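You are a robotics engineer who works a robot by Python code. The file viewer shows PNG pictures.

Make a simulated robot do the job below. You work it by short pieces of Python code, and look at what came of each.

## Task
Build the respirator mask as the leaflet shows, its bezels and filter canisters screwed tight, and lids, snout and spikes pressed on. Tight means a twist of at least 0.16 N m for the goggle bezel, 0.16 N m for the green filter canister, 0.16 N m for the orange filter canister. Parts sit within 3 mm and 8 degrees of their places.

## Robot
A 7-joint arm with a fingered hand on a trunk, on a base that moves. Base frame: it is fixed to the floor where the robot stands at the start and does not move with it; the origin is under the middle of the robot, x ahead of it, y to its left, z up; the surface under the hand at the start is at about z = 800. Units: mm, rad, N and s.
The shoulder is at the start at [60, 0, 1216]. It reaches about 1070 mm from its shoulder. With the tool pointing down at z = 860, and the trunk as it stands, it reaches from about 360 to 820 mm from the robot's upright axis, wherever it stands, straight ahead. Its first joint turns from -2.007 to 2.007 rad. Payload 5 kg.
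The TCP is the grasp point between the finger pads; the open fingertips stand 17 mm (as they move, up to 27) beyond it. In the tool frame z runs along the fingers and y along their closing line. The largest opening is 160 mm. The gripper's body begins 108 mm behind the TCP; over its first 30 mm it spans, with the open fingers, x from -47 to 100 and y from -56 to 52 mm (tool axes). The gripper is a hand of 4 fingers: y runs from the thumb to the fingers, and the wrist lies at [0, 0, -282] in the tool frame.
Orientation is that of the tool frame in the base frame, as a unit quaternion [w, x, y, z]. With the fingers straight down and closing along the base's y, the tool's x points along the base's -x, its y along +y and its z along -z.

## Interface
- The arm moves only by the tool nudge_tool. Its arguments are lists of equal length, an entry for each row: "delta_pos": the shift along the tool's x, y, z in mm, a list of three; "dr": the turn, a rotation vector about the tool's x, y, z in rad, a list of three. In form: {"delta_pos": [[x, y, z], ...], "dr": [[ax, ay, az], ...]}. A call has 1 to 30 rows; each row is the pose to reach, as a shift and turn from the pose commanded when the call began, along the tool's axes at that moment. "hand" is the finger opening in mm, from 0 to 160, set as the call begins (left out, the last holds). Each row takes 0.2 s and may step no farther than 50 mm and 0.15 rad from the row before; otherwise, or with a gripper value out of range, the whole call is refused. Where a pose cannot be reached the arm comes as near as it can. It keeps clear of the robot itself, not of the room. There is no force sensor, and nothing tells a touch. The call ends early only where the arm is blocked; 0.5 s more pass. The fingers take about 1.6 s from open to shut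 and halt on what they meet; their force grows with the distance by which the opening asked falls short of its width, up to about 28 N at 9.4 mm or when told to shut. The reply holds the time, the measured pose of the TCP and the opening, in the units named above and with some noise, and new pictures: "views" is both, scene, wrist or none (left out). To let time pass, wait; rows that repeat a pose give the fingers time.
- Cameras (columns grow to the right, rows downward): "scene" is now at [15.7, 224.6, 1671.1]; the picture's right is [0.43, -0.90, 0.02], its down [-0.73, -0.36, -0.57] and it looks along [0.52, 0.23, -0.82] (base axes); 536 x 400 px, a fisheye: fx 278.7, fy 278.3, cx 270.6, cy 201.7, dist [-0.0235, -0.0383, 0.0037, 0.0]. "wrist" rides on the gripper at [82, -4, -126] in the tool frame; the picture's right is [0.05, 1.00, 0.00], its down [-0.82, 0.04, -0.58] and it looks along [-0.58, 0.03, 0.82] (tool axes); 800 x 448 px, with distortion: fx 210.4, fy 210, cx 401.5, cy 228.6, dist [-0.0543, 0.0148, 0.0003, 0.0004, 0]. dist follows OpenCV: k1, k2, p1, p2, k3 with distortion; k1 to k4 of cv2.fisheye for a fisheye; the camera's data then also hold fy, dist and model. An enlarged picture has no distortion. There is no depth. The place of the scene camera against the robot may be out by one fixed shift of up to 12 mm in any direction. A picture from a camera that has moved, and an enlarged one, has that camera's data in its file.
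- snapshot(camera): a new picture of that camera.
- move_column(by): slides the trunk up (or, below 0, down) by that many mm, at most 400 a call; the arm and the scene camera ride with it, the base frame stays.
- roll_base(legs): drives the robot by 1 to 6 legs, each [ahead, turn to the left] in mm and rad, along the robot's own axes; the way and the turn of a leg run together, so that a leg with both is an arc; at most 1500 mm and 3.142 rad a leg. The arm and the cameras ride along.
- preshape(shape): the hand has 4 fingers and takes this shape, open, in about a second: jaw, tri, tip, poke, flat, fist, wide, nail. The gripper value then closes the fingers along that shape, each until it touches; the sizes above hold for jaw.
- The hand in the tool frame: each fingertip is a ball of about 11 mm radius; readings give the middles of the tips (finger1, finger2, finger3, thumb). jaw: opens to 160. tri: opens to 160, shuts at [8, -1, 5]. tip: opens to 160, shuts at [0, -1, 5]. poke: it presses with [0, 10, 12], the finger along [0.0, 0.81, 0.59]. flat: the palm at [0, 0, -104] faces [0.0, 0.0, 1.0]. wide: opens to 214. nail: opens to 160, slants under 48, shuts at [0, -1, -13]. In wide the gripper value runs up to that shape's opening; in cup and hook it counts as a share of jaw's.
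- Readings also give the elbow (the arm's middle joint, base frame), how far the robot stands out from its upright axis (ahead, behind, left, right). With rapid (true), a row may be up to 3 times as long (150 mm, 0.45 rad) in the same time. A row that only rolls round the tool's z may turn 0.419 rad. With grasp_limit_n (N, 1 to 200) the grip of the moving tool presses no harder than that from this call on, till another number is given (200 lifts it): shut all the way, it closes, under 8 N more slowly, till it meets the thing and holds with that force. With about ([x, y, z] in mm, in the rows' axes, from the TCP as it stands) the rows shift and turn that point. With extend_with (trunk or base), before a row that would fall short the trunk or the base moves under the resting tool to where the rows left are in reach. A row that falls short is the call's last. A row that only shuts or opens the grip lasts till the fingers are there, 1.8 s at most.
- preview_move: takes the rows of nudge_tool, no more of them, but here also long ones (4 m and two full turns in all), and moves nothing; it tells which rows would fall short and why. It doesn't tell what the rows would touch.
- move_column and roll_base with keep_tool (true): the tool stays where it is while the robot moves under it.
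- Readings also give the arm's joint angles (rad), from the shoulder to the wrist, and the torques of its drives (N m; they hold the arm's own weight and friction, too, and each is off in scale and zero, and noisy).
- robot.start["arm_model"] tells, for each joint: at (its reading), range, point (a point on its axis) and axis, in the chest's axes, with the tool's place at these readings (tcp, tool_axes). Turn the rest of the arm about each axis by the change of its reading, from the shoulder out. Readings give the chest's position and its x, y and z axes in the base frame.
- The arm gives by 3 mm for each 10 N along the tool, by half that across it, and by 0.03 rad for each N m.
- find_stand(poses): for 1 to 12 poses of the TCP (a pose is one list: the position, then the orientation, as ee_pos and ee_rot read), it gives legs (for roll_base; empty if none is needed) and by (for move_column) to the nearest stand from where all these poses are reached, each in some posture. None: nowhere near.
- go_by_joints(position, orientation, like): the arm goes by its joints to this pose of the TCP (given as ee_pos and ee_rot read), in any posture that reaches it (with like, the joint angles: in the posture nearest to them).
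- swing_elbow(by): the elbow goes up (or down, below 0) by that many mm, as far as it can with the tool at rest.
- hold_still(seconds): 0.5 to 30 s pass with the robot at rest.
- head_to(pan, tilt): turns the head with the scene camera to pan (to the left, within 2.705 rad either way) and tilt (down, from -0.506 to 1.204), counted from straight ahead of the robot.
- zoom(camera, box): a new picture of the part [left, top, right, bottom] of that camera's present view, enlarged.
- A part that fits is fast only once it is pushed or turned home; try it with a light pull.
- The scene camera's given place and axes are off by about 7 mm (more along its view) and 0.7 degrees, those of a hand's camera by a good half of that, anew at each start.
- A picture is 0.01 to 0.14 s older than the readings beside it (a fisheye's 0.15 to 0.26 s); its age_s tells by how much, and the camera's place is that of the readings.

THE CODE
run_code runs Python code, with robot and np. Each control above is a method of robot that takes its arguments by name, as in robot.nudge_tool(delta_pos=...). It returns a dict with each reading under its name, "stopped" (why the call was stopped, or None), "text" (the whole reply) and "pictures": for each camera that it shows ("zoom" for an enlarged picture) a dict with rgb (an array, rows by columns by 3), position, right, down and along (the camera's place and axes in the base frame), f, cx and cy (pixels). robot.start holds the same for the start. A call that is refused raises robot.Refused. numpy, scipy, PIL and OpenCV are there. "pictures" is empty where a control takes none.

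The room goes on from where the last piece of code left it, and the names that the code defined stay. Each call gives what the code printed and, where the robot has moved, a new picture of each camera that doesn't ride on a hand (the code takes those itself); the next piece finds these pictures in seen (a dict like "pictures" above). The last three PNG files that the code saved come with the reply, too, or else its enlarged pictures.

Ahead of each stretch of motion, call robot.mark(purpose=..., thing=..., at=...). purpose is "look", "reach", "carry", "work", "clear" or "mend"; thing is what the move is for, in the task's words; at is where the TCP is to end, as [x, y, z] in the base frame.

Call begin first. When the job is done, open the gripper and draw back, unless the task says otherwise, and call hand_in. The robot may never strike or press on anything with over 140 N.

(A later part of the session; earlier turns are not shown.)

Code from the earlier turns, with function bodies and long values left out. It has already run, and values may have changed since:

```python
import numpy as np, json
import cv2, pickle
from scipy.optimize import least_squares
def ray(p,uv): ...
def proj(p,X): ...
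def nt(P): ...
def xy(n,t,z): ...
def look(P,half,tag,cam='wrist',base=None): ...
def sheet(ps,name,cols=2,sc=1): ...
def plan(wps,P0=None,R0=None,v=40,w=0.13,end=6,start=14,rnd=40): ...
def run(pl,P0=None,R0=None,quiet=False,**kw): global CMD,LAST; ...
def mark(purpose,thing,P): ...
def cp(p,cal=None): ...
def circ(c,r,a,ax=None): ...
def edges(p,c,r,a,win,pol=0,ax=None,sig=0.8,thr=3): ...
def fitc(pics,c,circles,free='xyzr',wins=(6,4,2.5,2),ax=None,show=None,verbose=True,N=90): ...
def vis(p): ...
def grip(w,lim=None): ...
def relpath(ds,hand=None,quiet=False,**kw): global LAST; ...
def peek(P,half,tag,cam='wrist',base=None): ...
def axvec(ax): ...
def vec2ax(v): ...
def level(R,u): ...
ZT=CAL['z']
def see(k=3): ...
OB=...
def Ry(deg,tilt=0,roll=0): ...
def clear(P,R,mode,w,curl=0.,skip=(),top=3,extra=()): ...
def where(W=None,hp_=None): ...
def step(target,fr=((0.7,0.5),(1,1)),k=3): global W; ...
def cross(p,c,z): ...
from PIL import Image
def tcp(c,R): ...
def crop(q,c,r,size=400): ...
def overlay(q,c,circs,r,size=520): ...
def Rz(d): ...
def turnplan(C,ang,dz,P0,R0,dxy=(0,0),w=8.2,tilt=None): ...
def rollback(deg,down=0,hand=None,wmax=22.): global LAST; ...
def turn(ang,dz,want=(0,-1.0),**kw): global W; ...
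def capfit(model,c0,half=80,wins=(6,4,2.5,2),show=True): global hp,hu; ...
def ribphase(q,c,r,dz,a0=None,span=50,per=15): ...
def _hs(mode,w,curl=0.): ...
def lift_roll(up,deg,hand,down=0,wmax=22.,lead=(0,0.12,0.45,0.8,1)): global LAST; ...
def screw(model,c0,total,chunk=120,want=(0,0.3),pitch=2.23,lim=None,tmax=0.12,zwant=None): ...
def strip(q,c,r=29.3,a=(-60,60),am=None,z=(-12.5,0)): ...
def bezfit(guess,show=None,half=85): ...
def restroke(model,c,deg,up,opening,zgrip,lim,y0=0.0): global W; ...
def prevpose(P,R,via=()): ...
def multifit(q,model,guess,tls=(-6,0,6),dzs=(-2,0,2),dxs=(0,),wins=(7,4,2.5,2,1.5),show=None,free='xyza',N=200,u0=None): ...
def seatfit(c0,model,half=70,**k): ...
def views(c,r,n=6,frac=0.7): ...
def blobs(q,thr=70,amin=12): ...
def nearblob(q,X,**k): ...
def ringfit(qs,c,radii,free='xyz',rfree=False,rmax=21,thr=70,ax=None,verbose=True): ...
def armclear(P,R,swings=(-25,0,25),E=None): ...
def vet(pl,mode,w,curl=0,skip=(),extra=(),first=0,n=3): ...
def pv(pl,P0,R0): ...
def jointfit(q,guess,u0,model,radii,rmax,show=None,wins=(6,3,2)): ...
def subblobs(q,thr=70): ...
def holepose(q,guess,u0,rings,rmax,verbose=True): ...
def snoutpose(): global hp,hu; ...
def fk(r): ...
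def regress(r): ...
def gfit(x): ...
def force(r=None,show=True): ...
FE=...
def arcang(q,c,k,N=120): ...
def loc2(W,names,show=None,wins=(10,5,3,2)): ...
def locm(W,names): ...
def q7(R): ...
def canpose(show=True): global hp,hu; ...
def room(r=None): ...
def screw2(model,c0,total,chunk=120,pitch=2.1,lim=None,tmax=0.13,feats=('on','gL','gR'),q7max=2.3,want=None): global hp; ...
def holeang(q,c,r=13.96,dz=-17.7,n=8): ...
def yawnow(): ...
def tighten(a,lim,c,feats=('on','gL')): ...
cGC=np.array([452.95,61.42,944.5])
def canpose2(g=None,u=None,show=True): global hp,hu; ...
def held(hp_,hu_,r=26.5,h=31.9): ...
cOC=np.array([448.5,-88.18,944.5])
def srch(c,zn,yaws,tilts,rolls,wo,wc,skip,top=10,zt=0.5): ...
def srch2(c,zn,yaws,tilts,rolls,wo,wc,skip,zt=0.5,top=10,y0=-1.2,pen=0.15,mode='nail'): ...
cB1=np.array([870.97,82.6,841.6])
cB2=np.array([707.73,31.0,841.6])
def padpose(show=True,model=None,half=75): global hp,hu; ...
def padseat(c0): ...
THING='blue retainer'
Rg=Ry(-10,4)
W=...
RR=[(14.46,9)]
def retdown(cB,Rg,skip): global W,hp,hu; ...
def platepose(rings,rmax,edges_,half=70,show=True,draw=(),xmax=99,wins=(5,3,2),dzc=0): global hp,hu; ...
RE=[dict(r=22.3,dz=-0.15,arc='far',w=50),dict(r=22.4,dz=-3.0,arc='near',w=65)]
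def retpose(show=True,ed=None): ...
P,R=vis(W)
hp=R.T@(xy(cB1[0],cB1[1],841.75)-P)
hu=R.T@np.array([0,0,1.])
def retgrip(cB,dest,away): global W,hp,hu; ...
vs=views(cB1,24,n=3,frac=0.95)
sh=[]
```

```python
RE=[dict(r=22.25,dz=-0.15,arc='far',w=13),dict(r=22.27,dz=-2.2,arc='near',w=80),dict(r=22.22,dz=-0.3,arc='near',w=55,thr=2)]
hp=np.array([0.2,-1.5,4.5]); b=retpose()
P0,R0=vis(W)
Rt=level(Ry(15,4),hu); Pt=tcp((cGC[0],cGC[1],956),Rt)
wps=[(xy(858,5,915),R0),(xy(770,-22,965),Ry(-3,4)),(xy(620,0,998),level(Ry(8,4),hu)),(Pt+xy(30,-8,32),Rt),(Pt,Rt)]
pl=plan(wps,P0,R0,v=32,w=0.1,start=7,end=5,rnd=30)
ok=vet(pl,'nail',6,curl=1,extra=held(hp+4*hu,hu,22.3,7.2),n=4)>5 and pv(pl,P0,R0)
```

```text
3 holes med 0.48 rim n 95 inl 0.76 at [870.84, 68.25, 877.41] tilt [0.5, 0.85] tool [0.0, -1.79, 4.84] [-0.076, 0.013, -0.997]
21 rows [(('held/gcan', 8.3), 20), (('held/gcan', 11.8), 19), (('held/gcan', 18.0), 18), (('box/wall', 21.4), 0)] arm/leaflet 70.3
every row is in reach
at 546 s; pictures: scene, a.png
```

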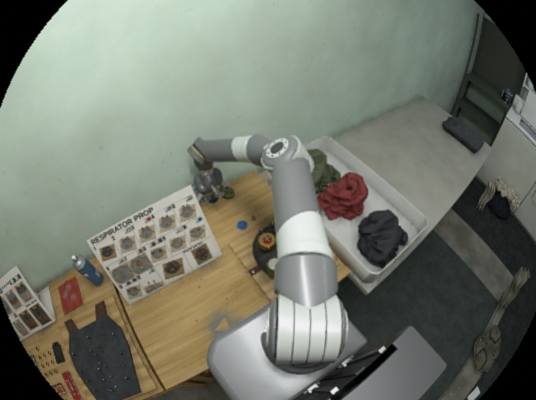

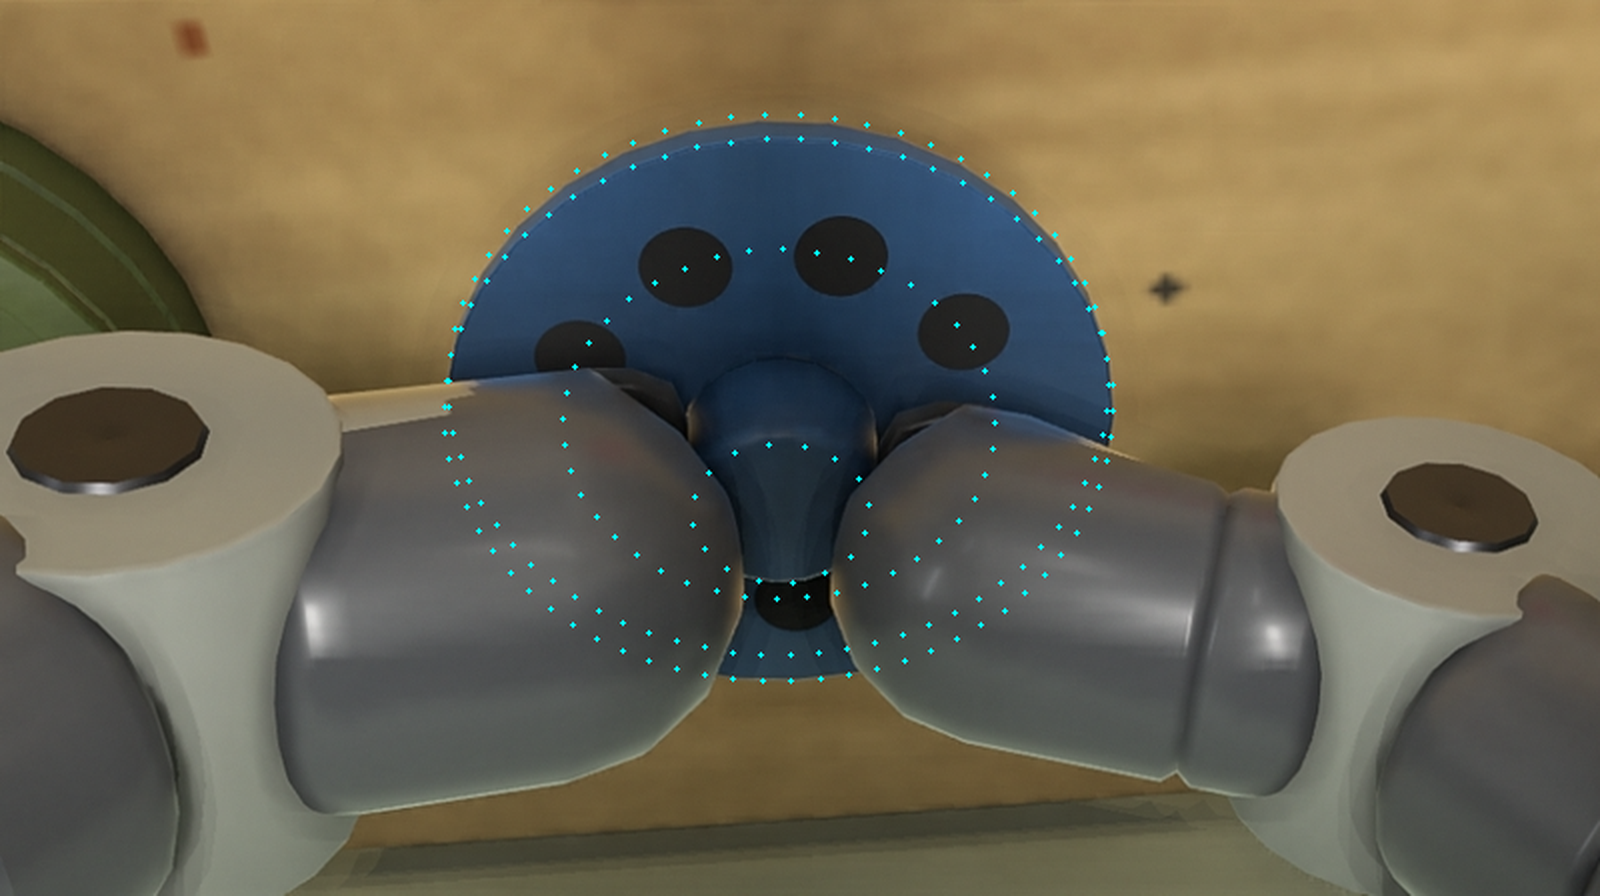

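```python
if ok:
    run(pl,P0,R0); W=see(); loc2(W,('gL','gR','oc'),wins=(16,10,5,3,2)); b=retpose(); print('bottom',b,'off',b-cGC); force()
```

```text
t 550.8 ntz [452.   62.2 962.4] yaw 14.9 zax [  72.   35. -997.] grip 4.7 tips [[29.5, 100.0, 2.1], [0.1, 11.9, -12.5], [-29.8, 101.0, 2.2], [-0.1, -15.7, -13.5]] 
   q [1.625, 1.094, 1.094, 2.536, -1.957, 0.979, -1.278] tau [-1.55, -19.29, 9.78, 0.5, 0.0, -0.11, -0.11] trunk [-933.0, 57.0] stopped None
loc 33 specks, good 33 shift [-0.6 -0.9  1.1] [-0.2 -0.2 -0.4] sd [0.09, 0.07, 0.15]
vis ntz [451.8  61.8 962.6] yaw 15.2 zax [  71.   37. -997.]
loc2 [('gL', 20), ('gL', 38), ('gR', 30), ('gR', 27), ('oc', 58), ('oc', 60), ('oc', 30)] inl 0.86 shift [-0.1 -0.1 -0.1] [ 0.4 -0.1 -0.5]
vis ntz [451.8  61.8 962.6] yaw 15.1 zax [  71.   37. -997.]
1 holes med 0.46 rim n 96 inl 0.84 at [452.45, 60.11, 957.91] tilt [0.25, -1.0] tool [0.15, -1.83, 4.63] [-0.077, -0.001, -0.997]
bottom [452.4  60.2 954.8] off [-0.5 -1.3 10.3]
   force on world [-0.7, -0.3, 2.7] twist -0.05
at 551 s; pictures: scene, a.png
```

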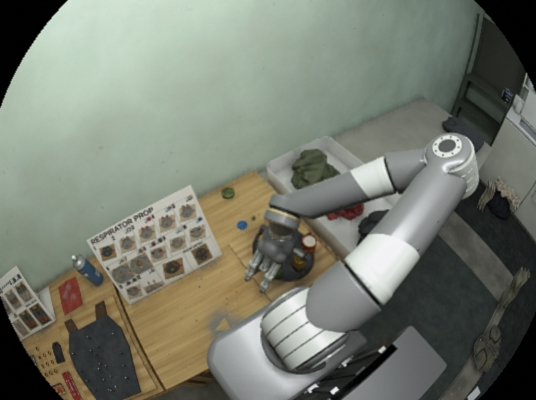

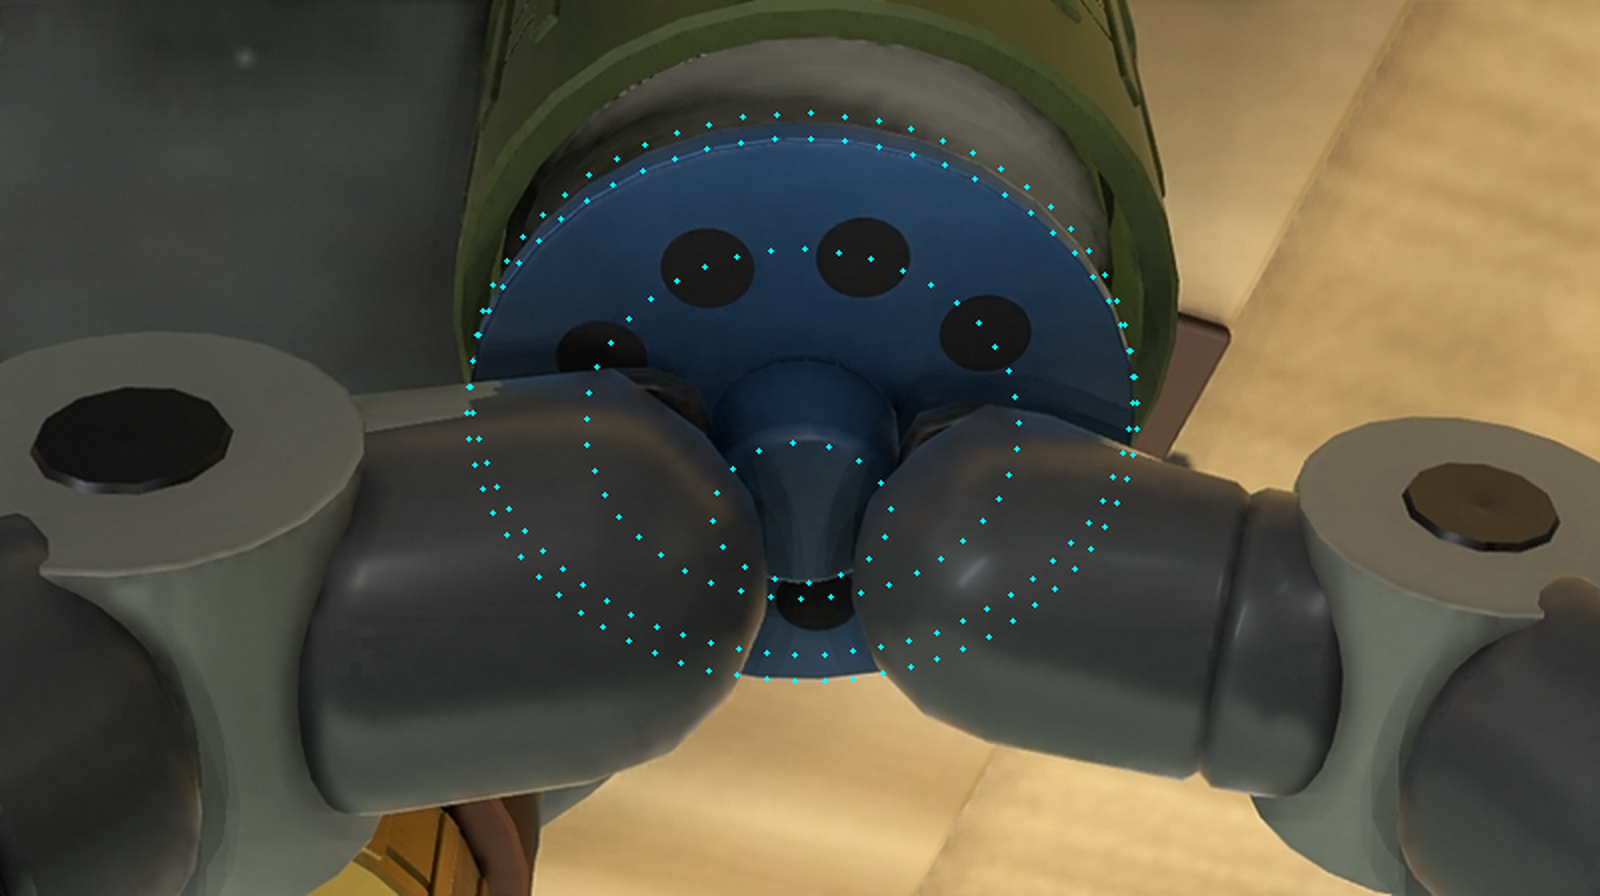

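```python
hp=np.array([0.1,-1.8,4.7]); hu=np.array([-0.076,0.005,-0.997])
def setin(c,zs,feats,tol=0.75):
    off=step((c[0],c[1],zs[0]),fr=((0.6,0.5),(0.85,0.85),(0.85,1))); loc2(W,feats,wins=(10,5,3,2)); off=where()-[c[0],c[1],zs[0]]; print('off',off)
    if np.hypot(*off[:2])>1.3:
        off=step((c[0],c[1],zs[0]-0.5),fr=((0.7,1),)); loc2(W,feats,wins=(10,5,3,2)); off=where()-[c[0],c[1],zs[0]]; print('off',off)
    if np.hypot(*off[:2])<=1.3:
        off=step((c[0],c[1],zs[1]),fr=((0.75,0.05),(0.75,0.45),(0.75,0.8),(0.75,1))); loc2(W,feats,wins=(10,5,3,2)); off=where()-[c[0],c[1],zs[1]]; print('off',off)
    return off,force()[0]
off,F=setin(cGC,(949.4,944.2),('gL','gR','oc')); hp0=hp.copy(); hu0=hu.copy(); b=retpose(ed=[RE[0],RE[2]]); print(b-cGC)
```

```text
t 552.4 ntz [452.3  64.4 953.7] yaw 14.9 zax [  70.   35. -997.] grip 4.5 tips [[29.5, 100.0, 2.1], [0.1, 11.9, -12.5], [-31.0, 98.9, 2.3], [1.2, -15.5, -12.3]] 
   q [1.611, 1.117, 1.073, 2.529, -1.991, 0.988, -1.258] tau [-1.39, -19.34, 9.78, 0.95, -0.16, -0.12, -0.04] trunk [-933.0, 57.0] stopped None
loc 24 specks, good 24 shift [-0.   0.2  1. ] [ 0.6 -0.4  0.5] sd [0.08, 0.06, 0.13]
vis ntz [452.3  63.2 954. ] yaw 15.1 zax [  70.   36. -997.]
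   held point [453.04, 61.65, 949.28] off [0.09, 0.23, -0.12]
loc2 [('gL', 32), ('gL', 41), ('gR', 31), ('gR', 31), ('oc', 59), ('oc', 60), ('oc', 28)] inl 0.87 shift [-0.1 -0.1 -0.2] [ 0.2 -0.1 -0.4]
vis ntz [452.3  63.1 953.9] yaw 15.1 zax [  70.   36. -997.]
off [ 0.   0.1 -0.3]
t 553.5 ntz [452.6  63.2 950.8] yaw 14.9 zax [  72.   35. -997.] grip 4.8 tips [[29.5, 100.0, 2.1], [0.1, 11.9, -12.5], [-31.0, 98.9, 2.3], [1.2, -15.5, -12.3]] 
   q [1.6, 1.124, 1.061, 2.527, -2.011, 0.986, -1.246] tau [-1.48, -19.01, 9.2, 1.13, -0.11, -0.23, -0.02] trunk [-933.0, 57.0] stopped None
loc 22 specks, good 22 shift [ 0.  -0.4 -0.5] [ 1.1 -0.9  0.7] sd [0.09, 0.08, 0.17]
vis ntz [452.7  64.  949.6] yaw 15.2 zax [  71.   36. -997.]
   held point [453.39, 62.44, 944.92] off [0.44, 1.02, 0.72]
loc2 [('gL', 33), ('gL', 34), ('gR', 30), ('gR', 31), ('oc', 58), ('oc', 60), ('oc', 28)] inl 0.89 shift [-0.  -0.1 -0.1] [ 0.1 -0.  -0.3]
vis ntz [452.6  63.9 949.5] yaw 15.2 zax [  71.   36. -997.]
off [0.4 0.9 0.6]
   force on world [0.1, 0.0, -0.6] twist 0.01
2 holes med 0.06 rim n 46 inl 0.96 at [453.39, 62.47, 944.81] tilt [0.5, -3.06] tool [0.03, -1.68, 4.7] [-0.072, -0.038, -0.997]
[ 0.4  1.2 -2.8]
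at 553 s; pictures: scene, a.png
```

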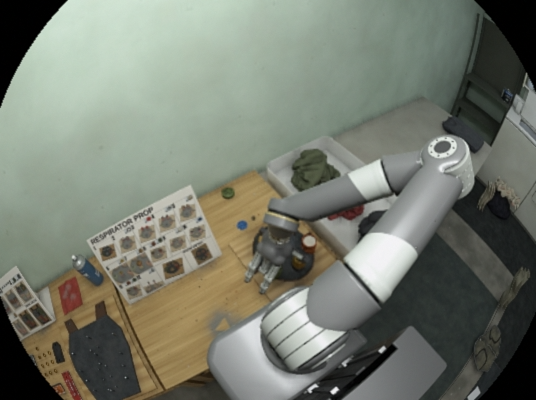

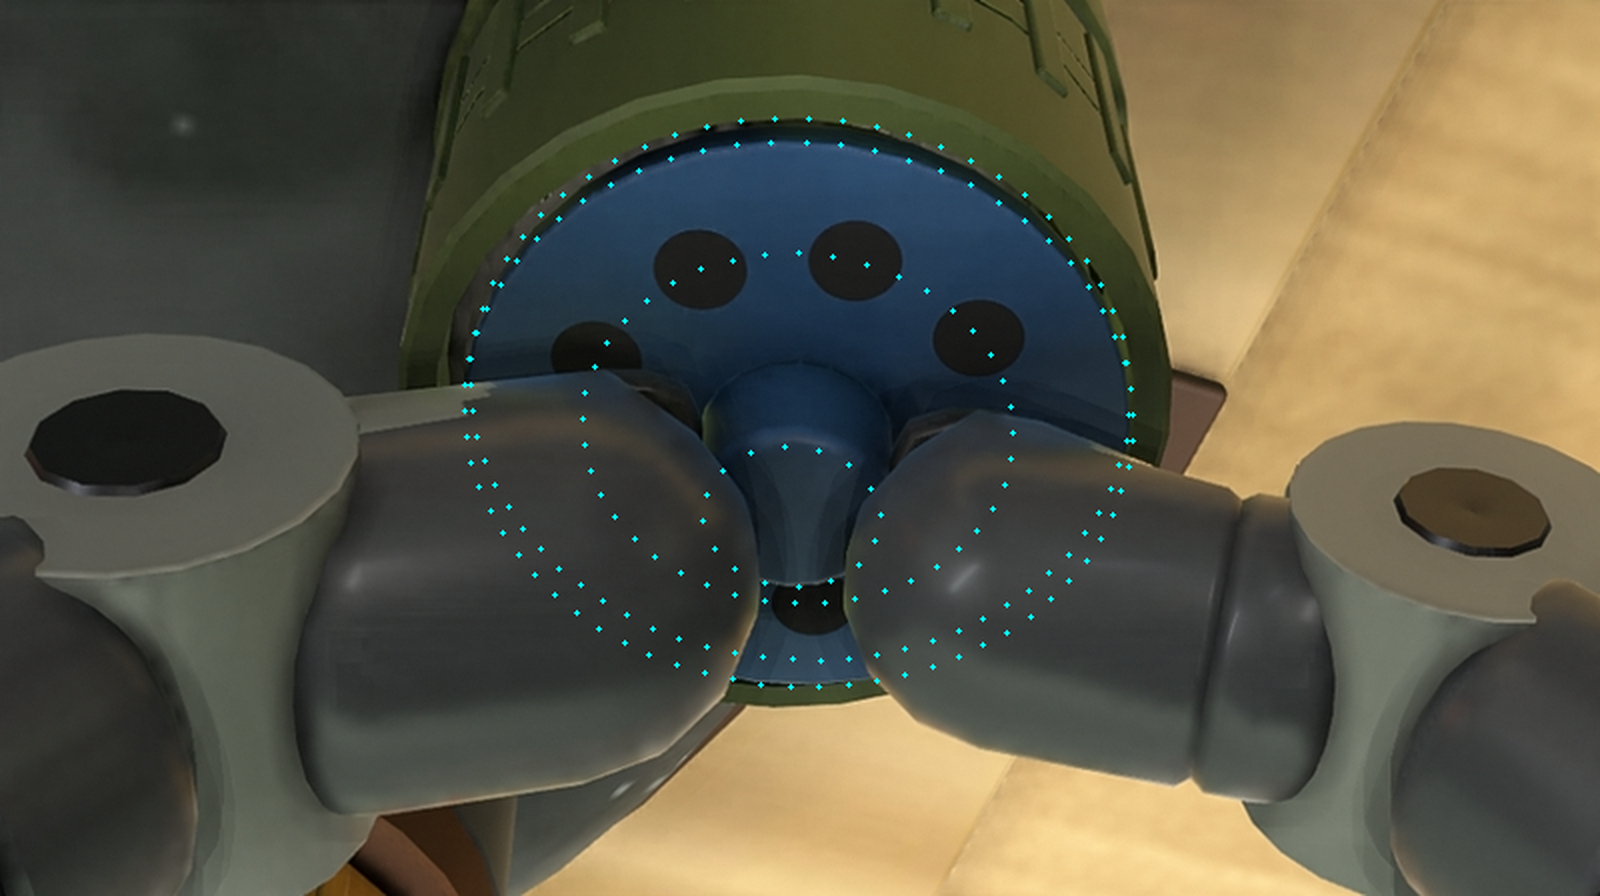

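```python
relpath([(-0.2,-0.6,-0.3)]); 
def retclear(c,feats):
    global W,hp,hu
    mark('clear',THING,vis(W)[0]+[0,0,35])
    relpath([(0,0,0),(0,0,0),(0,0,0.5),(0,0,4),(0,0,14),(0,0,26),(0,0,35)],hand=19,grasp_limit_n=200); W=see(); loc2(W,feats,wins=(10,5,3,2))
    P,R=vis(W); q=cp(peek(xy(c[0],c[1],944),60,W['tag'],base=W)); holepose(q,R.T@(xy(c[0],c[1],943.9)-P),R.T@np.array([0,0,1.]),RR,19); Image.fromarray(q['rgb']).resize((1600,896),Image.LANCZOS).save('a.png')
retclear(cGC,('gL','gR','oc'))
```

```text
t 553.8 ntz [452.   63.3 949. ] yaw 15.2 zax [  70.   36. -997.] grip 4.8 tips [[29.5, 100.0, 2.1], [0.1, 11.9, -12.5], [-31.0, 98.9, 2.3], [1.2, -15.5, -12.3]] 
   q [1.602, 1.124, 1.058, 2.529, -2.012, 0.984, -1.246] tau [-0.72, -19.58, 8.9, 1.45, -0.11, -0.01, -0.03] trunk [-933.0, 57.0] stopped None
t 556.5 ntz [448.6  62.9 983.8] yaw 15.0 zax [  72.   37. -997.] grip 19.2 tips [[29.6, 125.2, -14.1], [-0.4, 20.0, -12.5], [-30.2, 124.7, -15.1], [0.5, -22.4, -14.3]] 
   q [1.663, 1.052, 1.164, 2.555, -1.88, 0.991, -1.319] tau [-1.2, -18.11, 9.36, -0.4, 0.01, -0.15, -0.09] trunk [-933.0, 57.0] stopped None
loc 21 specks, good 21 shift [ 1.   0.1 -0.4] [ 0.2  0.6 -0.6] sd [0.14, 0.14, 0.21]
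vis ntz [449.9  63.5 984.3] yaw 15.2 zax [  70.   35. -997.]
loc2 [('gL', 12), ('gL', 36), ('gR', 45), ('gR', 18), ('oc', 57), ('oc', 60), ('oc', 31)] inl 0.86 shift [-0.1 -0.1 -0.1] [ 0.  -0.1 -0.4]
vis ntz [449.8  63.3 984.2] yaw 15.1 zax [  71.   35. -997.]
holes 9 rms px 0.14 centre [452.47, 62.22, 943.78] tilt [0.17, -0.01] in tool [0.89, -2.39, 40.41] [-0.08, 0.014, -0.997]
at 557 s; pictures: scene, a.png
```

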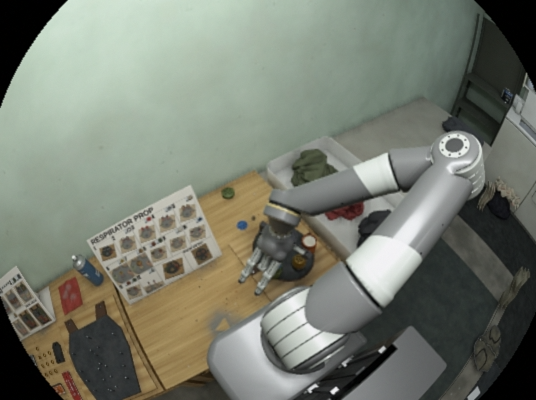

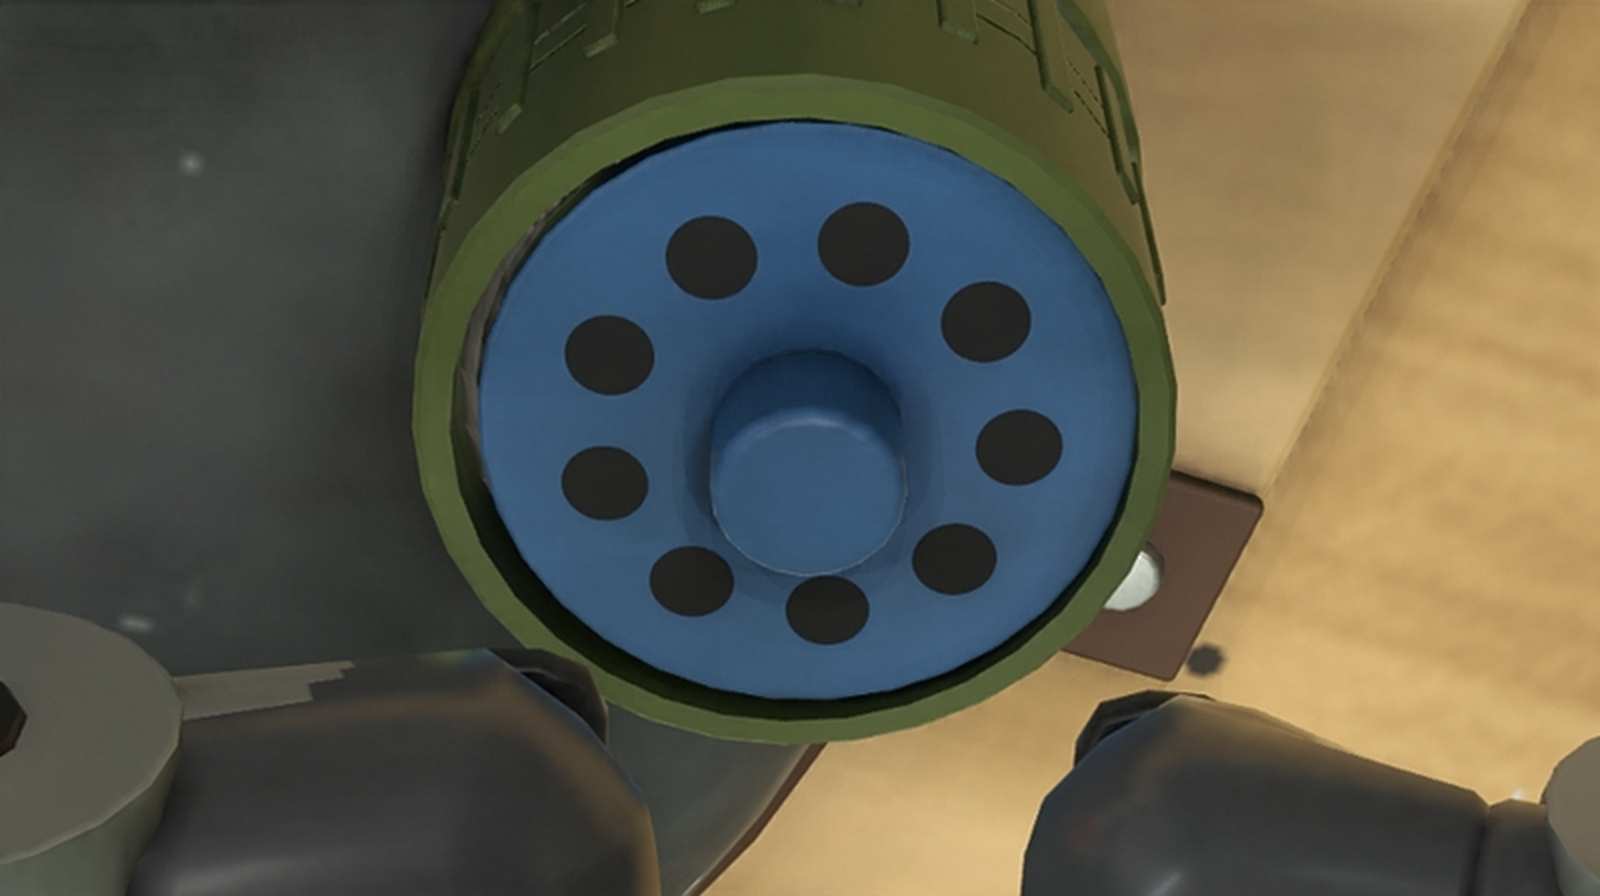

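```python
OB['gknob']=[452.6,62.0,6.6,952.6]
Rg=Ry(-42); Pg=xy(cB2[0],cB2[1],ZT+7.6)-Rg@np.array([0,-1.5,0.5])
P0,R0=vis(W)
pl=plan([(xy(570,25,1003),Ry(-15,2)),(xy(690,22,975),Ry(-38)),(Pg+xy(0,0,60),Rg),(Pg+xy(0,0,24),Rg)],P0,R0,v=36,w=0.13,start=10,end=6,rnd=40)
if vet(pl,'nail',19,n=4)>6 and pv(pl,P0,R0):
    mark('reach',THING,Pg); run(pl,P0,R0); W=see()
    q=cp(look(xy(*cB2),70,W['tag'],base=W)); P,R=vis(W)
    hp,hu=holepose(q,R.T@(xy(*cB2)-P),R.T@np.array([0,0,1.]),RR,19); sheet([q,W],'a.png')
    for c_ in ((706,-25,850),(604.6,7.3,905),(603,-39,905),(704,-148,850)):
        try: look(xy(*c_),45,W['tag'],base=W)
        except Exception as e: print(c_,e)
```

```text
14 rows [(('spare/leaflet', 15.9), 8), (('sparenail/leaflet', 17.1), 7), (('thumbnail/blue2h', 18.3), 13), (('thumbnail/blue2h', 23.9), 12)] arm/leaflet 102.0
every row is in reach
t 559.8 ntz [709.6  28.5 868.8] yaw -42.2 zax [    1.     2. -1000.] grip 19.3 tips [[29.6, 125.2, -14.1], [-0.4, 20.0, -12.5], [-30.2, 124.7, -15.1], [0.5, -22.4, -14.3]] 
   q [1.031, 1.433, 1.025, 1.66, -1.791, 1.194, -0.63] tau [-0.87, -29.62, 13.69, -1.19, -0.01, -0.12, -0.1] trunk [-933.0, 57.0] stopped None
loc 15 specks, good 15 shift [-0.9  0.1  0.5] [-0.5  0.1  0.3] sd [0.08, 0.1, 0.08]
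vis ntz [710.   29.3 869.5] yaw -42.1 zax [    0.     1. -1000.]
holes 9 rms px 0.07 centre [707.7, 31.18, 841.96] tilt [0.18, 0.11] in tool [2.94, -0.18, 27.52] [-0.0, 0.005, -1.0]
at 560 s; pictures: scene, a.png
```

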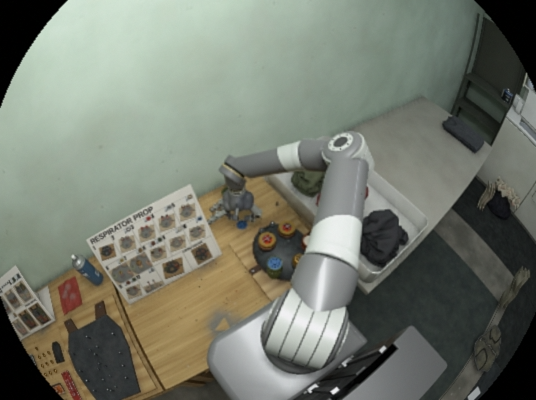

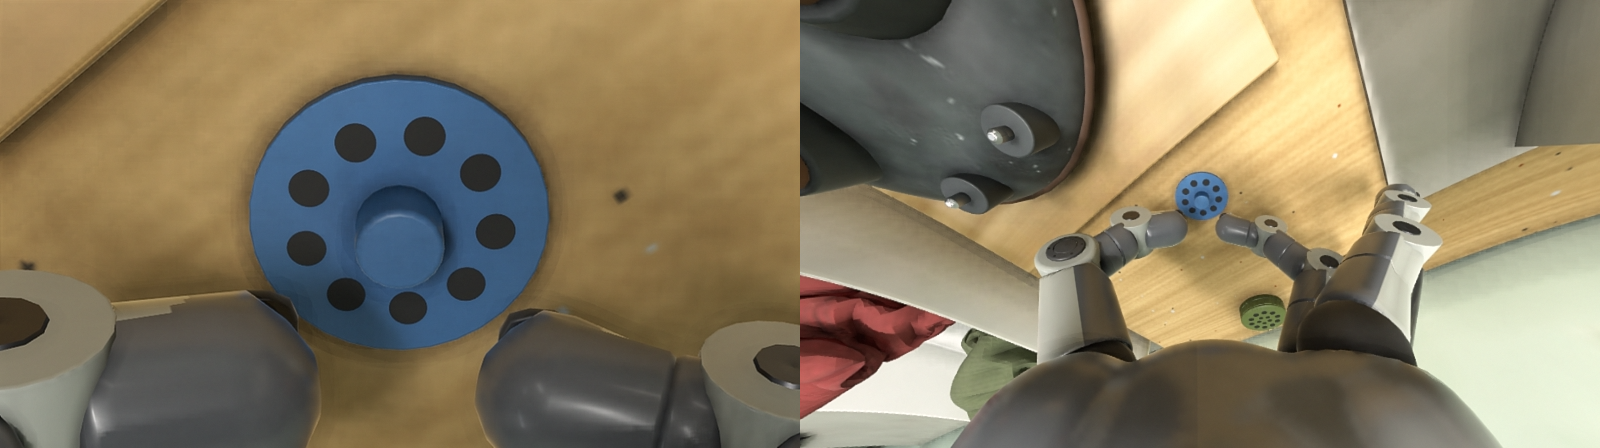

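```python
cB2=np.array([707.75,31.1,841.75]); Pg=xy(cB2[0],cB2[1],ZT+8.0)-Rg@np.array([0,-1.5,0.5])
P0,R0=vis(W); pl=plan([(Pg+xy(0,0,12),Rg),(Pg,Rg)],P0,R0,v=10,start=7,end=2.5,rnd=6)
if vet(pl,'nail',19,n=3,skip=('blue2','blue2h'))>4:
    run(pl,P0,R0); W=see()
    for c_ in ((604.6,7.3,905),(603,-39,905)): look(xy(*c_),45,W['tag'],base=W)
    retgrip(cB2,cOC,(0,-6,0))
```

```text
5 rows [(('thumb/board', 8.2), 4), (('thumb/board', 9.4), 3), (('thumb/board', 11.9), 2)] arm/leaflet 95.5
t 561.3 ntz [708.9  33.6 847.1] yaw -42.2 zax [    1.     2. -1000.] grip 19.3 tips [[29.6, 125.2, -14.1], [-0.4, 20.0, -12.5], [-30.2, 124.7, -15.1], [0.5, -22.4, -14.3]] 
   q [1.014, 1.456, 1.004, 1.649, -1.803, 1.169, -0.606] tau [-1.4, -29.47, 13.54, -1.04, -0.12, -0.18, -0.05] trunk [-933.0, 57.0] stopped None
loc 9 specks, good 9 shift [-1.  -0.9  0.6] [-0.1  0.8  2. ] sd [0.09, 0.11, 0.12]
vis ntz [709.2  34.3 846.8] yaw -42.1 zax [    0.     2. -1000.]
knob at nail level in tool [-1.  -3.4 -0.1]
t 562.0 ntz [708.6  30.9 846.6] yaw -42.2 zax [    1.     2. -1000.] grip 19.3 tips [[29.6, 125.2, -14.1], [-0.4, 20.0, -12.5], [-30.2, 124.7, -15.1], [0.5, -22.4, -14.3]] 
   q [1.018, 1.456, 1.002, 1.651, -1.803, 1.168, -0.607] tau [-0.81, -29.47, 13.57, -1.01, -0.11, -0.2, -0.08] trunk [-925.0, 65.0] stopped None
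loc 10 specks, good 10 shift [-1.2 -0.6  0.8] [-0.8  0.5 -0.1] sd [0.09, 0.11, 0.11]
vis ntz [708.4  33.3 847.5] yaw -42.1 zax [    0.     2. -1000.]
now [-1.  -2.   0.6]
t 563.5 ntz [708.7  30.8 846.7] yaw -42.2 zax [    1.     2. -1000.] grip 4.0 tips [[29.7, 114.1, -6.0], [-0.5, 12.0, -10.5], [-30.0, 113.8, -5.8], [0.3, -16.5, -13.4]] 
   q [1.018, 1.454, 1.002, 1.651, -1.803, 1.169, -0.607] tau [-1.13, -29.81, 13.36, -0.85, -0.07, -0.08, -0.09] trunk [-925.0, 65.0] stopped None
t 565.2 ntz [708.9  24.9 884.4] yaw -42.4 zax [   -3.    -1. -1000.] grip 3.4 tips [[30.3, 101.3, 2.0], [-0.5, 12.0, -10.5], [-30.2, 99.8, 2.0], [0.3, -16.5, -13.4]] 
   q [1.035, 1.384, 1.028, 1.679, -1.749, 1.201, -0.642] tau [-0.97, -30.01, 13.38, -1.14, -0.06, -0.06, -0.04] trunk [-925.0, 65.0] stopped None
loc 15 specks, good 15 shift [-0.8 -0.6 -0. ] [ 0.6 -0.7  0.1] sd [0.09, 0.12, 0.08]
vis ntz [709.7  26.2 884.7] yaw -42.1 zax [   -2.    -3. -1000.]
3 holes med 0.09 rim n 91 inl 0.86 at [708.79, 24.2, 879.44] tilt [-0.09, -0.23] tool [-0.64, -2.06, 5.26] [-0.002, -0.008, -1.0]
   force on world [-0.4, -0.4, 1.9] twist -0.01
at 565 s; pictures: scene, a.png
```

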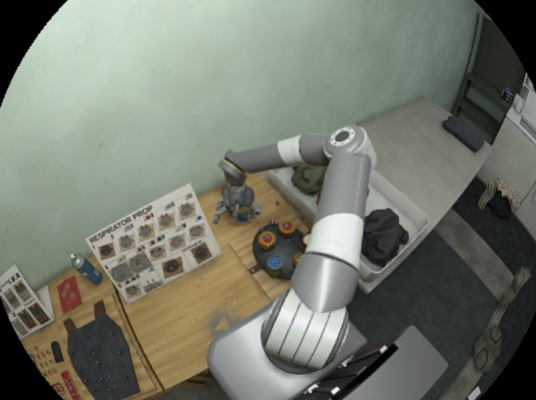

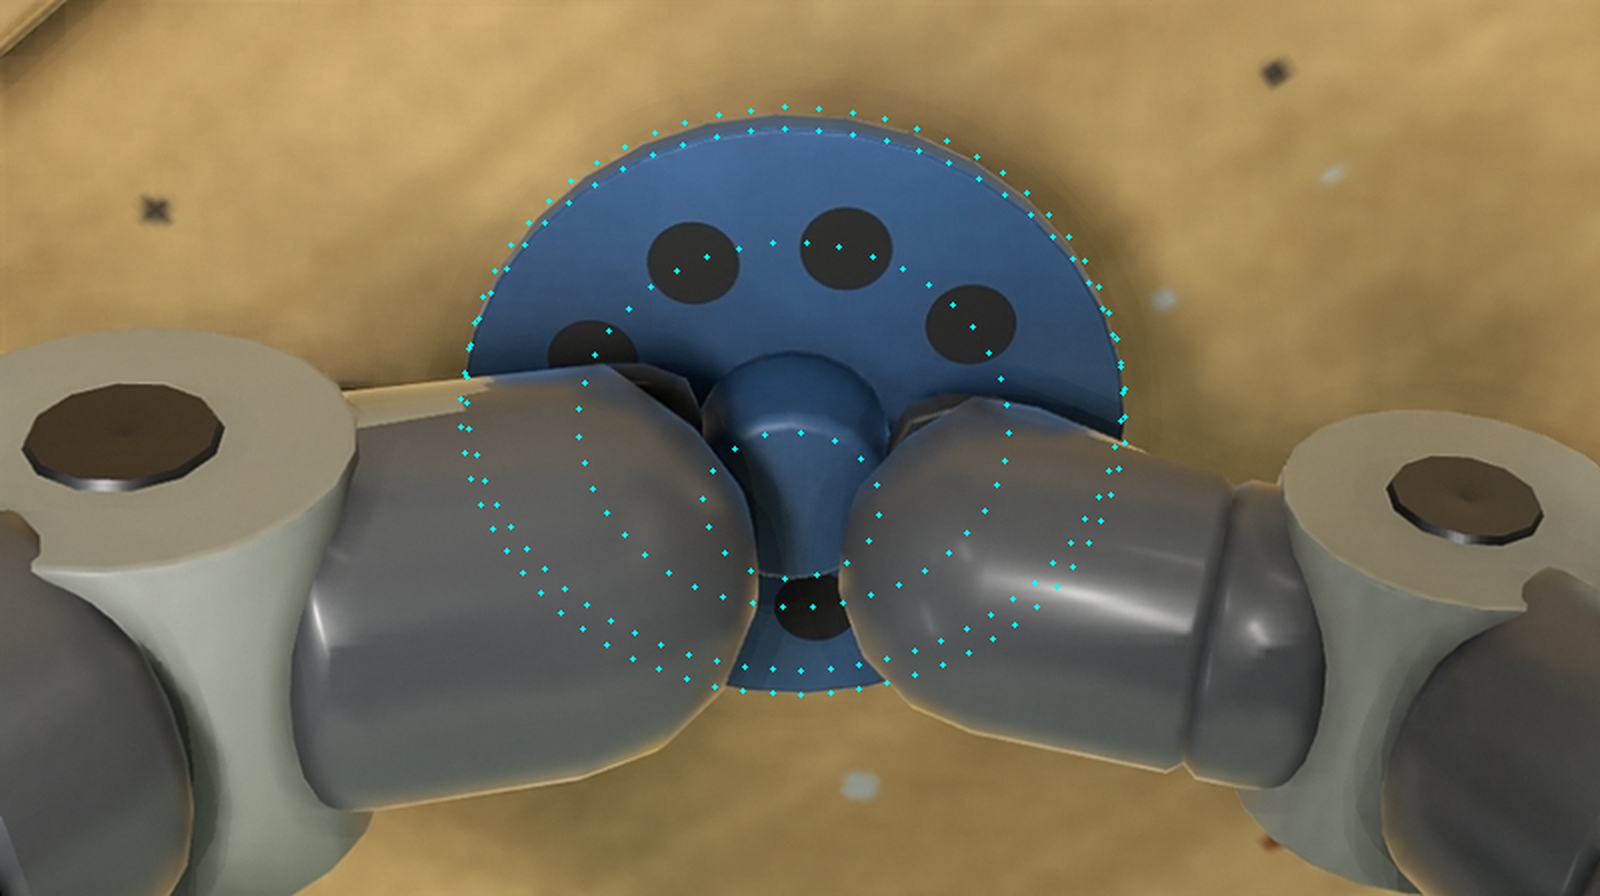

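```python
OB.pop('blue2',None); OB.pop('blue2h',None)
for y in (-115,-120,-125,-130,-135,-145): R=Ry(y); print(y,clear(tcp((cOC[0],cOC[1],943.5),R),R,'nail',5,1,skip=('ocan',),top=2),clear(tcp((cOC[0],cOC[1],943.5),R),R,'nail',19,0,skip=('ocan',),top=1))
P0,R0=vis(W)
Rt=level(Ry(-128),hu); Pt=tcp((cOC[0],cOC[1],956),Rt)
wps=[(xy(700,5,945),Ry(-52)),(xy(630,-45,997),Ry(-85)),(Pt+xy(40,5,34),Ry(-124)),(Pt,Rt)]
pl=plan(wps,P0,R0,v=32,w=0.13,start=8,end=5,rnd=30)
if vet(pl,'nail',6,curl=1,extra=held(hp+4*hu,hu,22.3,7.2),n=4)>5 and pv(pl,P0,R0):
    hp0=hp.copy(); hu0=hu.copy()
    run(pl,P0,R0); W=see(); FE['ocn']=(cOC.copy(),[dict(r=23.27,dz=0,arc='near',w=60),dict(r=25.63,dz=-0.4,arc='near',w=60)][:1],28); FE['gcn']=(cGC.copy(),FE['ocn'][1],28)
    sh=[]; loc2(W,('gL','gR','gc','ocn'),wins=(16,10,5,3,2),show=sh); b=retpose(); print('bottom',b,'off',b-cOC); force(); sheet(sh,'b.png',cols=2)
```

```text
-115 [('spare/gR', 3.8), ('spare/gRb', 9.9)] [('thumbnail/onip', 23.8)]
-120 [('spare/gR', 11.2), ('spare/gRb', 15.4)] [('thumbnail/onip', 23.8)]
-125 [('spare/gR', 18.7), ('spare/gRb', 22.0)] [('thumbnail/onip', 23.8)]
-130 [('thumbnail/onip', 23.7), ('fingernail/onip', 25.5)] [('thumb/snt3', 22.2)]
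-135 [('thumbnail/onip', 23.7), ('thumb/snt3', 24.3)] [('thumb/snt3', 20.2)]
-145 [('thumb/snt3', 22.0), ('thumbnail/onip', 23.7)] [('thumb/snt3', 17.3)]
17 rows [(('held/ocan', 8.3), 16), (('held/ocan', 11.5), 15), (('held/ocan', 17.3), 14), (('held/sp1', 26.8), 0)] arm/leaflet 115.9
every row is in reach
t 569.1 ntz [450.7 -90.1 960.6] yaw -128.0 zax [   -8.     4. -1000.] grip 3.4 tips [[30.3, 101.3, 2.0], [-0.5, 12.0, -10.5], [-30.2, 99.8, 2.0], [0.3, -16.5, -13.4]] 
   q [1.803, 1.168, 1.143, 2.236, -1.799, 1.176, 0.627] tau [-1.46, -23.18, 12.25, -0.91, -0.17, 0.03, -0.05] trunk [-925.0, 65.0] stopped None
loc: only 0 specks
vis ntz [451.1 -89.9 960.9] yaw -127.9 zax [   -6.     4. -1000.]
loc2 [('gR', 43), ('gR', 46), ('ocn', 39)] inl 0.77 shift [-0.  -0.2 -0.5] [0.1 0.1 0.3]
vis ntz [451.  -90.  960.4] yaw -127.9 zax [   -7.     5. -1000.]
2 holes med 0.41 rim n 95 inl 0.77 at [449.15, -89.08, 955.64] tilt [-0.16, -0.92] tool [-0.42, -2.04, 4.73] [-0.015, -0.0, -1.0]
bottom [449.2 -89.  952.5] off [ 0.7 -0.8  8. ]
   force on world [-0.7, -0.5, 3.0] twist -0.01
at 569 s; pictures: scene, a.png, b.png
```

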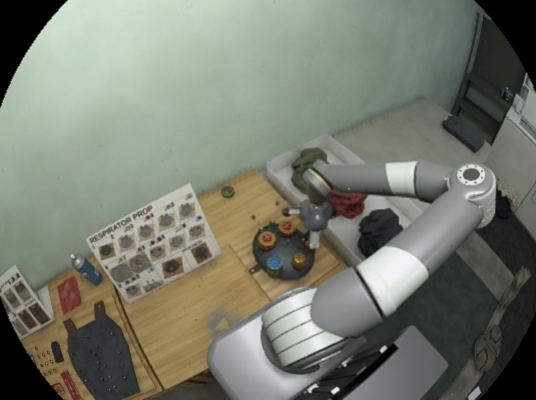

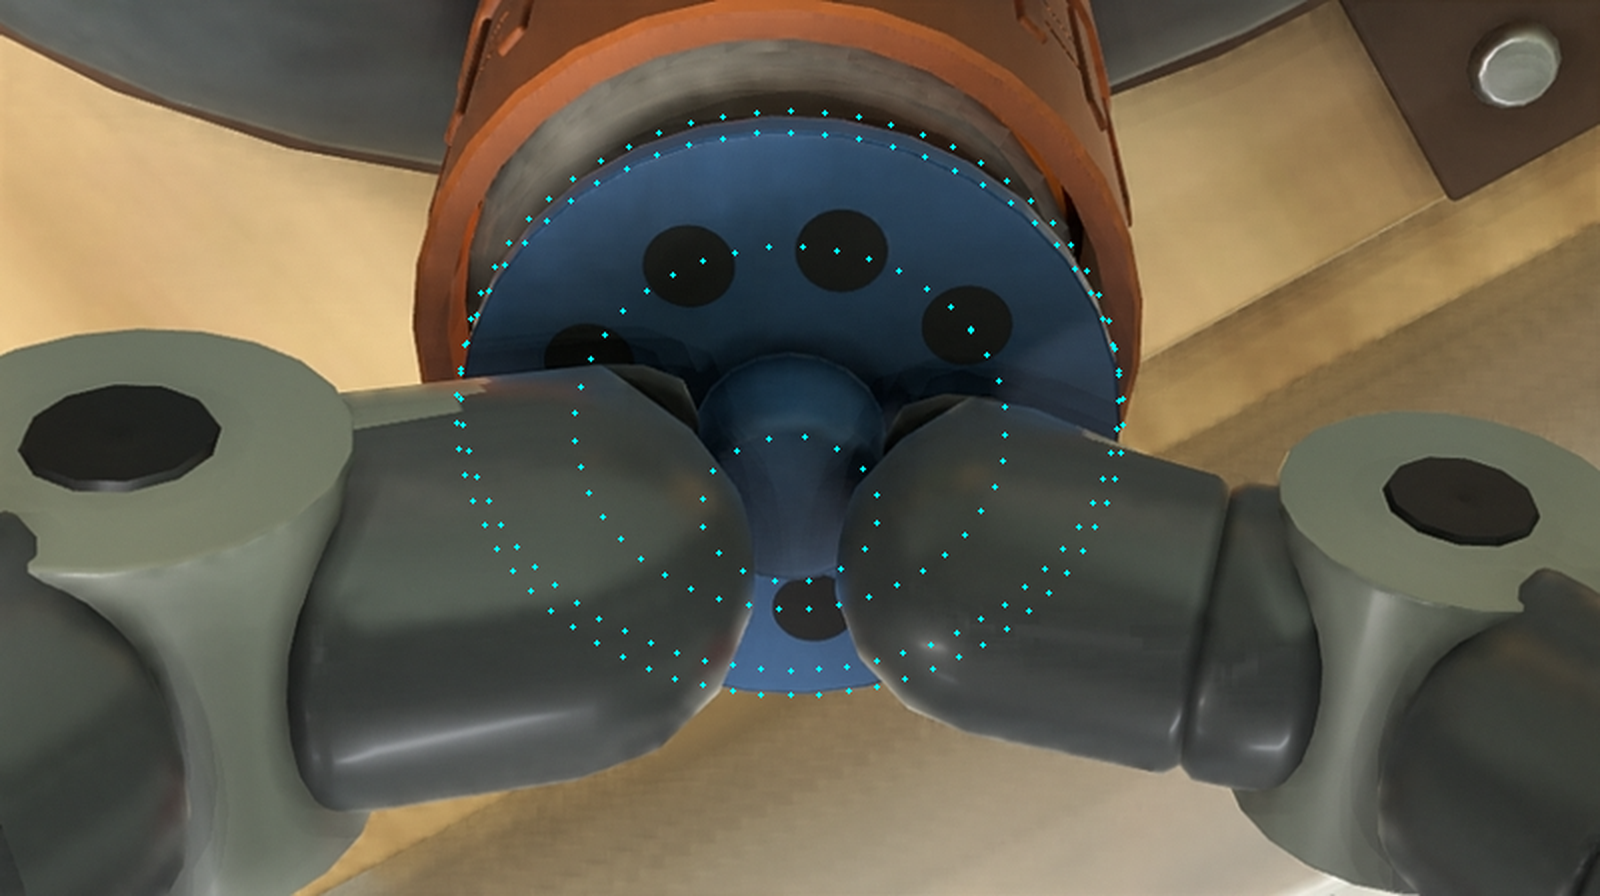

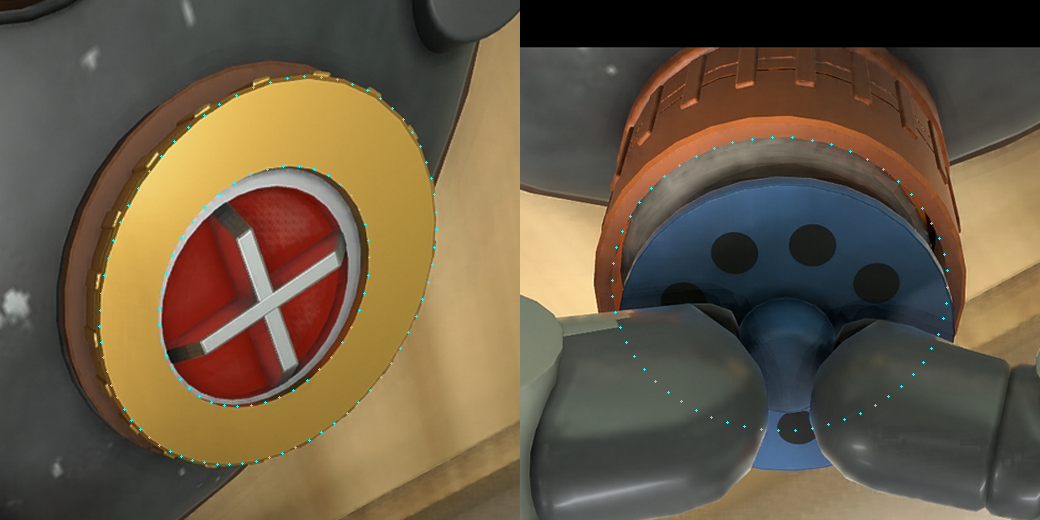

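```python
hp=np.array([-0.55,-2.05,5.0]); hu=np.array([-0.008,-0.004,-1.])
off,F=setin(cOC,(949.4,944.0),('gR','ocn')); hp0=hp.copy(); hu0=hu.copy(); b=retpose(ed=[RE[0],RE[2]]); print(b-cOC)
```

```text
t 569.9 ntz [449.1 -89.  955.4] yaw -128.0 zax [   -8.     4. -1000.] grip 3.4 tips [[30.3, 101.3, 2.0], [-0.5, 12.0, -10.5], [-30.2, 99.8, 2.0], [0.3, -16.5, -13.4]] 
   q [1.798, 1.175, 1.129, 2.236, -1.813, 1.168, 0.639] tau [-1.08, -22.87, 12.07, -0.6, -0.17, -0.08, -0.07] trunk [-925.0, 65.0] stopped None
loc: only 0 specks
vis ntz [452.4 -88.8 954.1] yaw -127.8 zax [   -7.     4. -1000.]
   held point [450.42, -87.98, 949.09] off [1.92, 0.2, -0.31]
loc2 [('gR', 37), ('gR', 24), ('ocn', 26)] inl 0.54 shift [-1.8  0.6  0.2] [ 0.   0.  -0.5]
vis ntz [450.5 -88.2 954.3] yaw -127.9 zax [   -7.     4. -1000.]
off [ 0.   0.8 -0.1]
t 570.8 ntz [449.4 -89.2 951.4] yaw -128.0 zax [   -6.     0. -1000.] grip 3.4 tips [[30.3, 101.3, 2.0], [-0.5, 12.0, -10.5], [-30.2, 99.8, 2.0], [0.1, -17.2, -13.7]] 
   q [1.794, 1.178, 1.121, 2.232, -1.819, 1.162, 0.641] tau [-1.51, -22.02, 10.94, -1.08, -0.38, -0.19, -0.03] trunk [-925.0, 65.0] stopped None
loc: only 0 specks
vis ntz [449.8 -90.  952.7] yaw -127.8 zax [   -7.     3. -1000.]
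   held point [447.78, -89.17, 947.74] off [-0.72, -0.99, 3.74]
loc2 [('gR', 45), ('gR', 45), ('ocn', 37)] inl 0.76 shift [ 0.3  0.1 -1.6] [ 0.1 -0.3 -0.5]
vis ntz [450.1 -89.9 951.1] yaw -127.8 zax [   -6.     3. -1000.]
off [-0.4 -0.9  2.1]
   force on world [0.2, -1.1, -2.3] twist 0.01
3 holes med 0.12 rim n 45 inl 0.82 at [447.13, -90.01, 945.14] tilt [4.94, 3.87] tool [-1.88, -2.23, 5.93] [0.104, 0.02, -0.994]
[-1.6 -2.  -2.5]
at 571 s; pictures: scene, a.png
```

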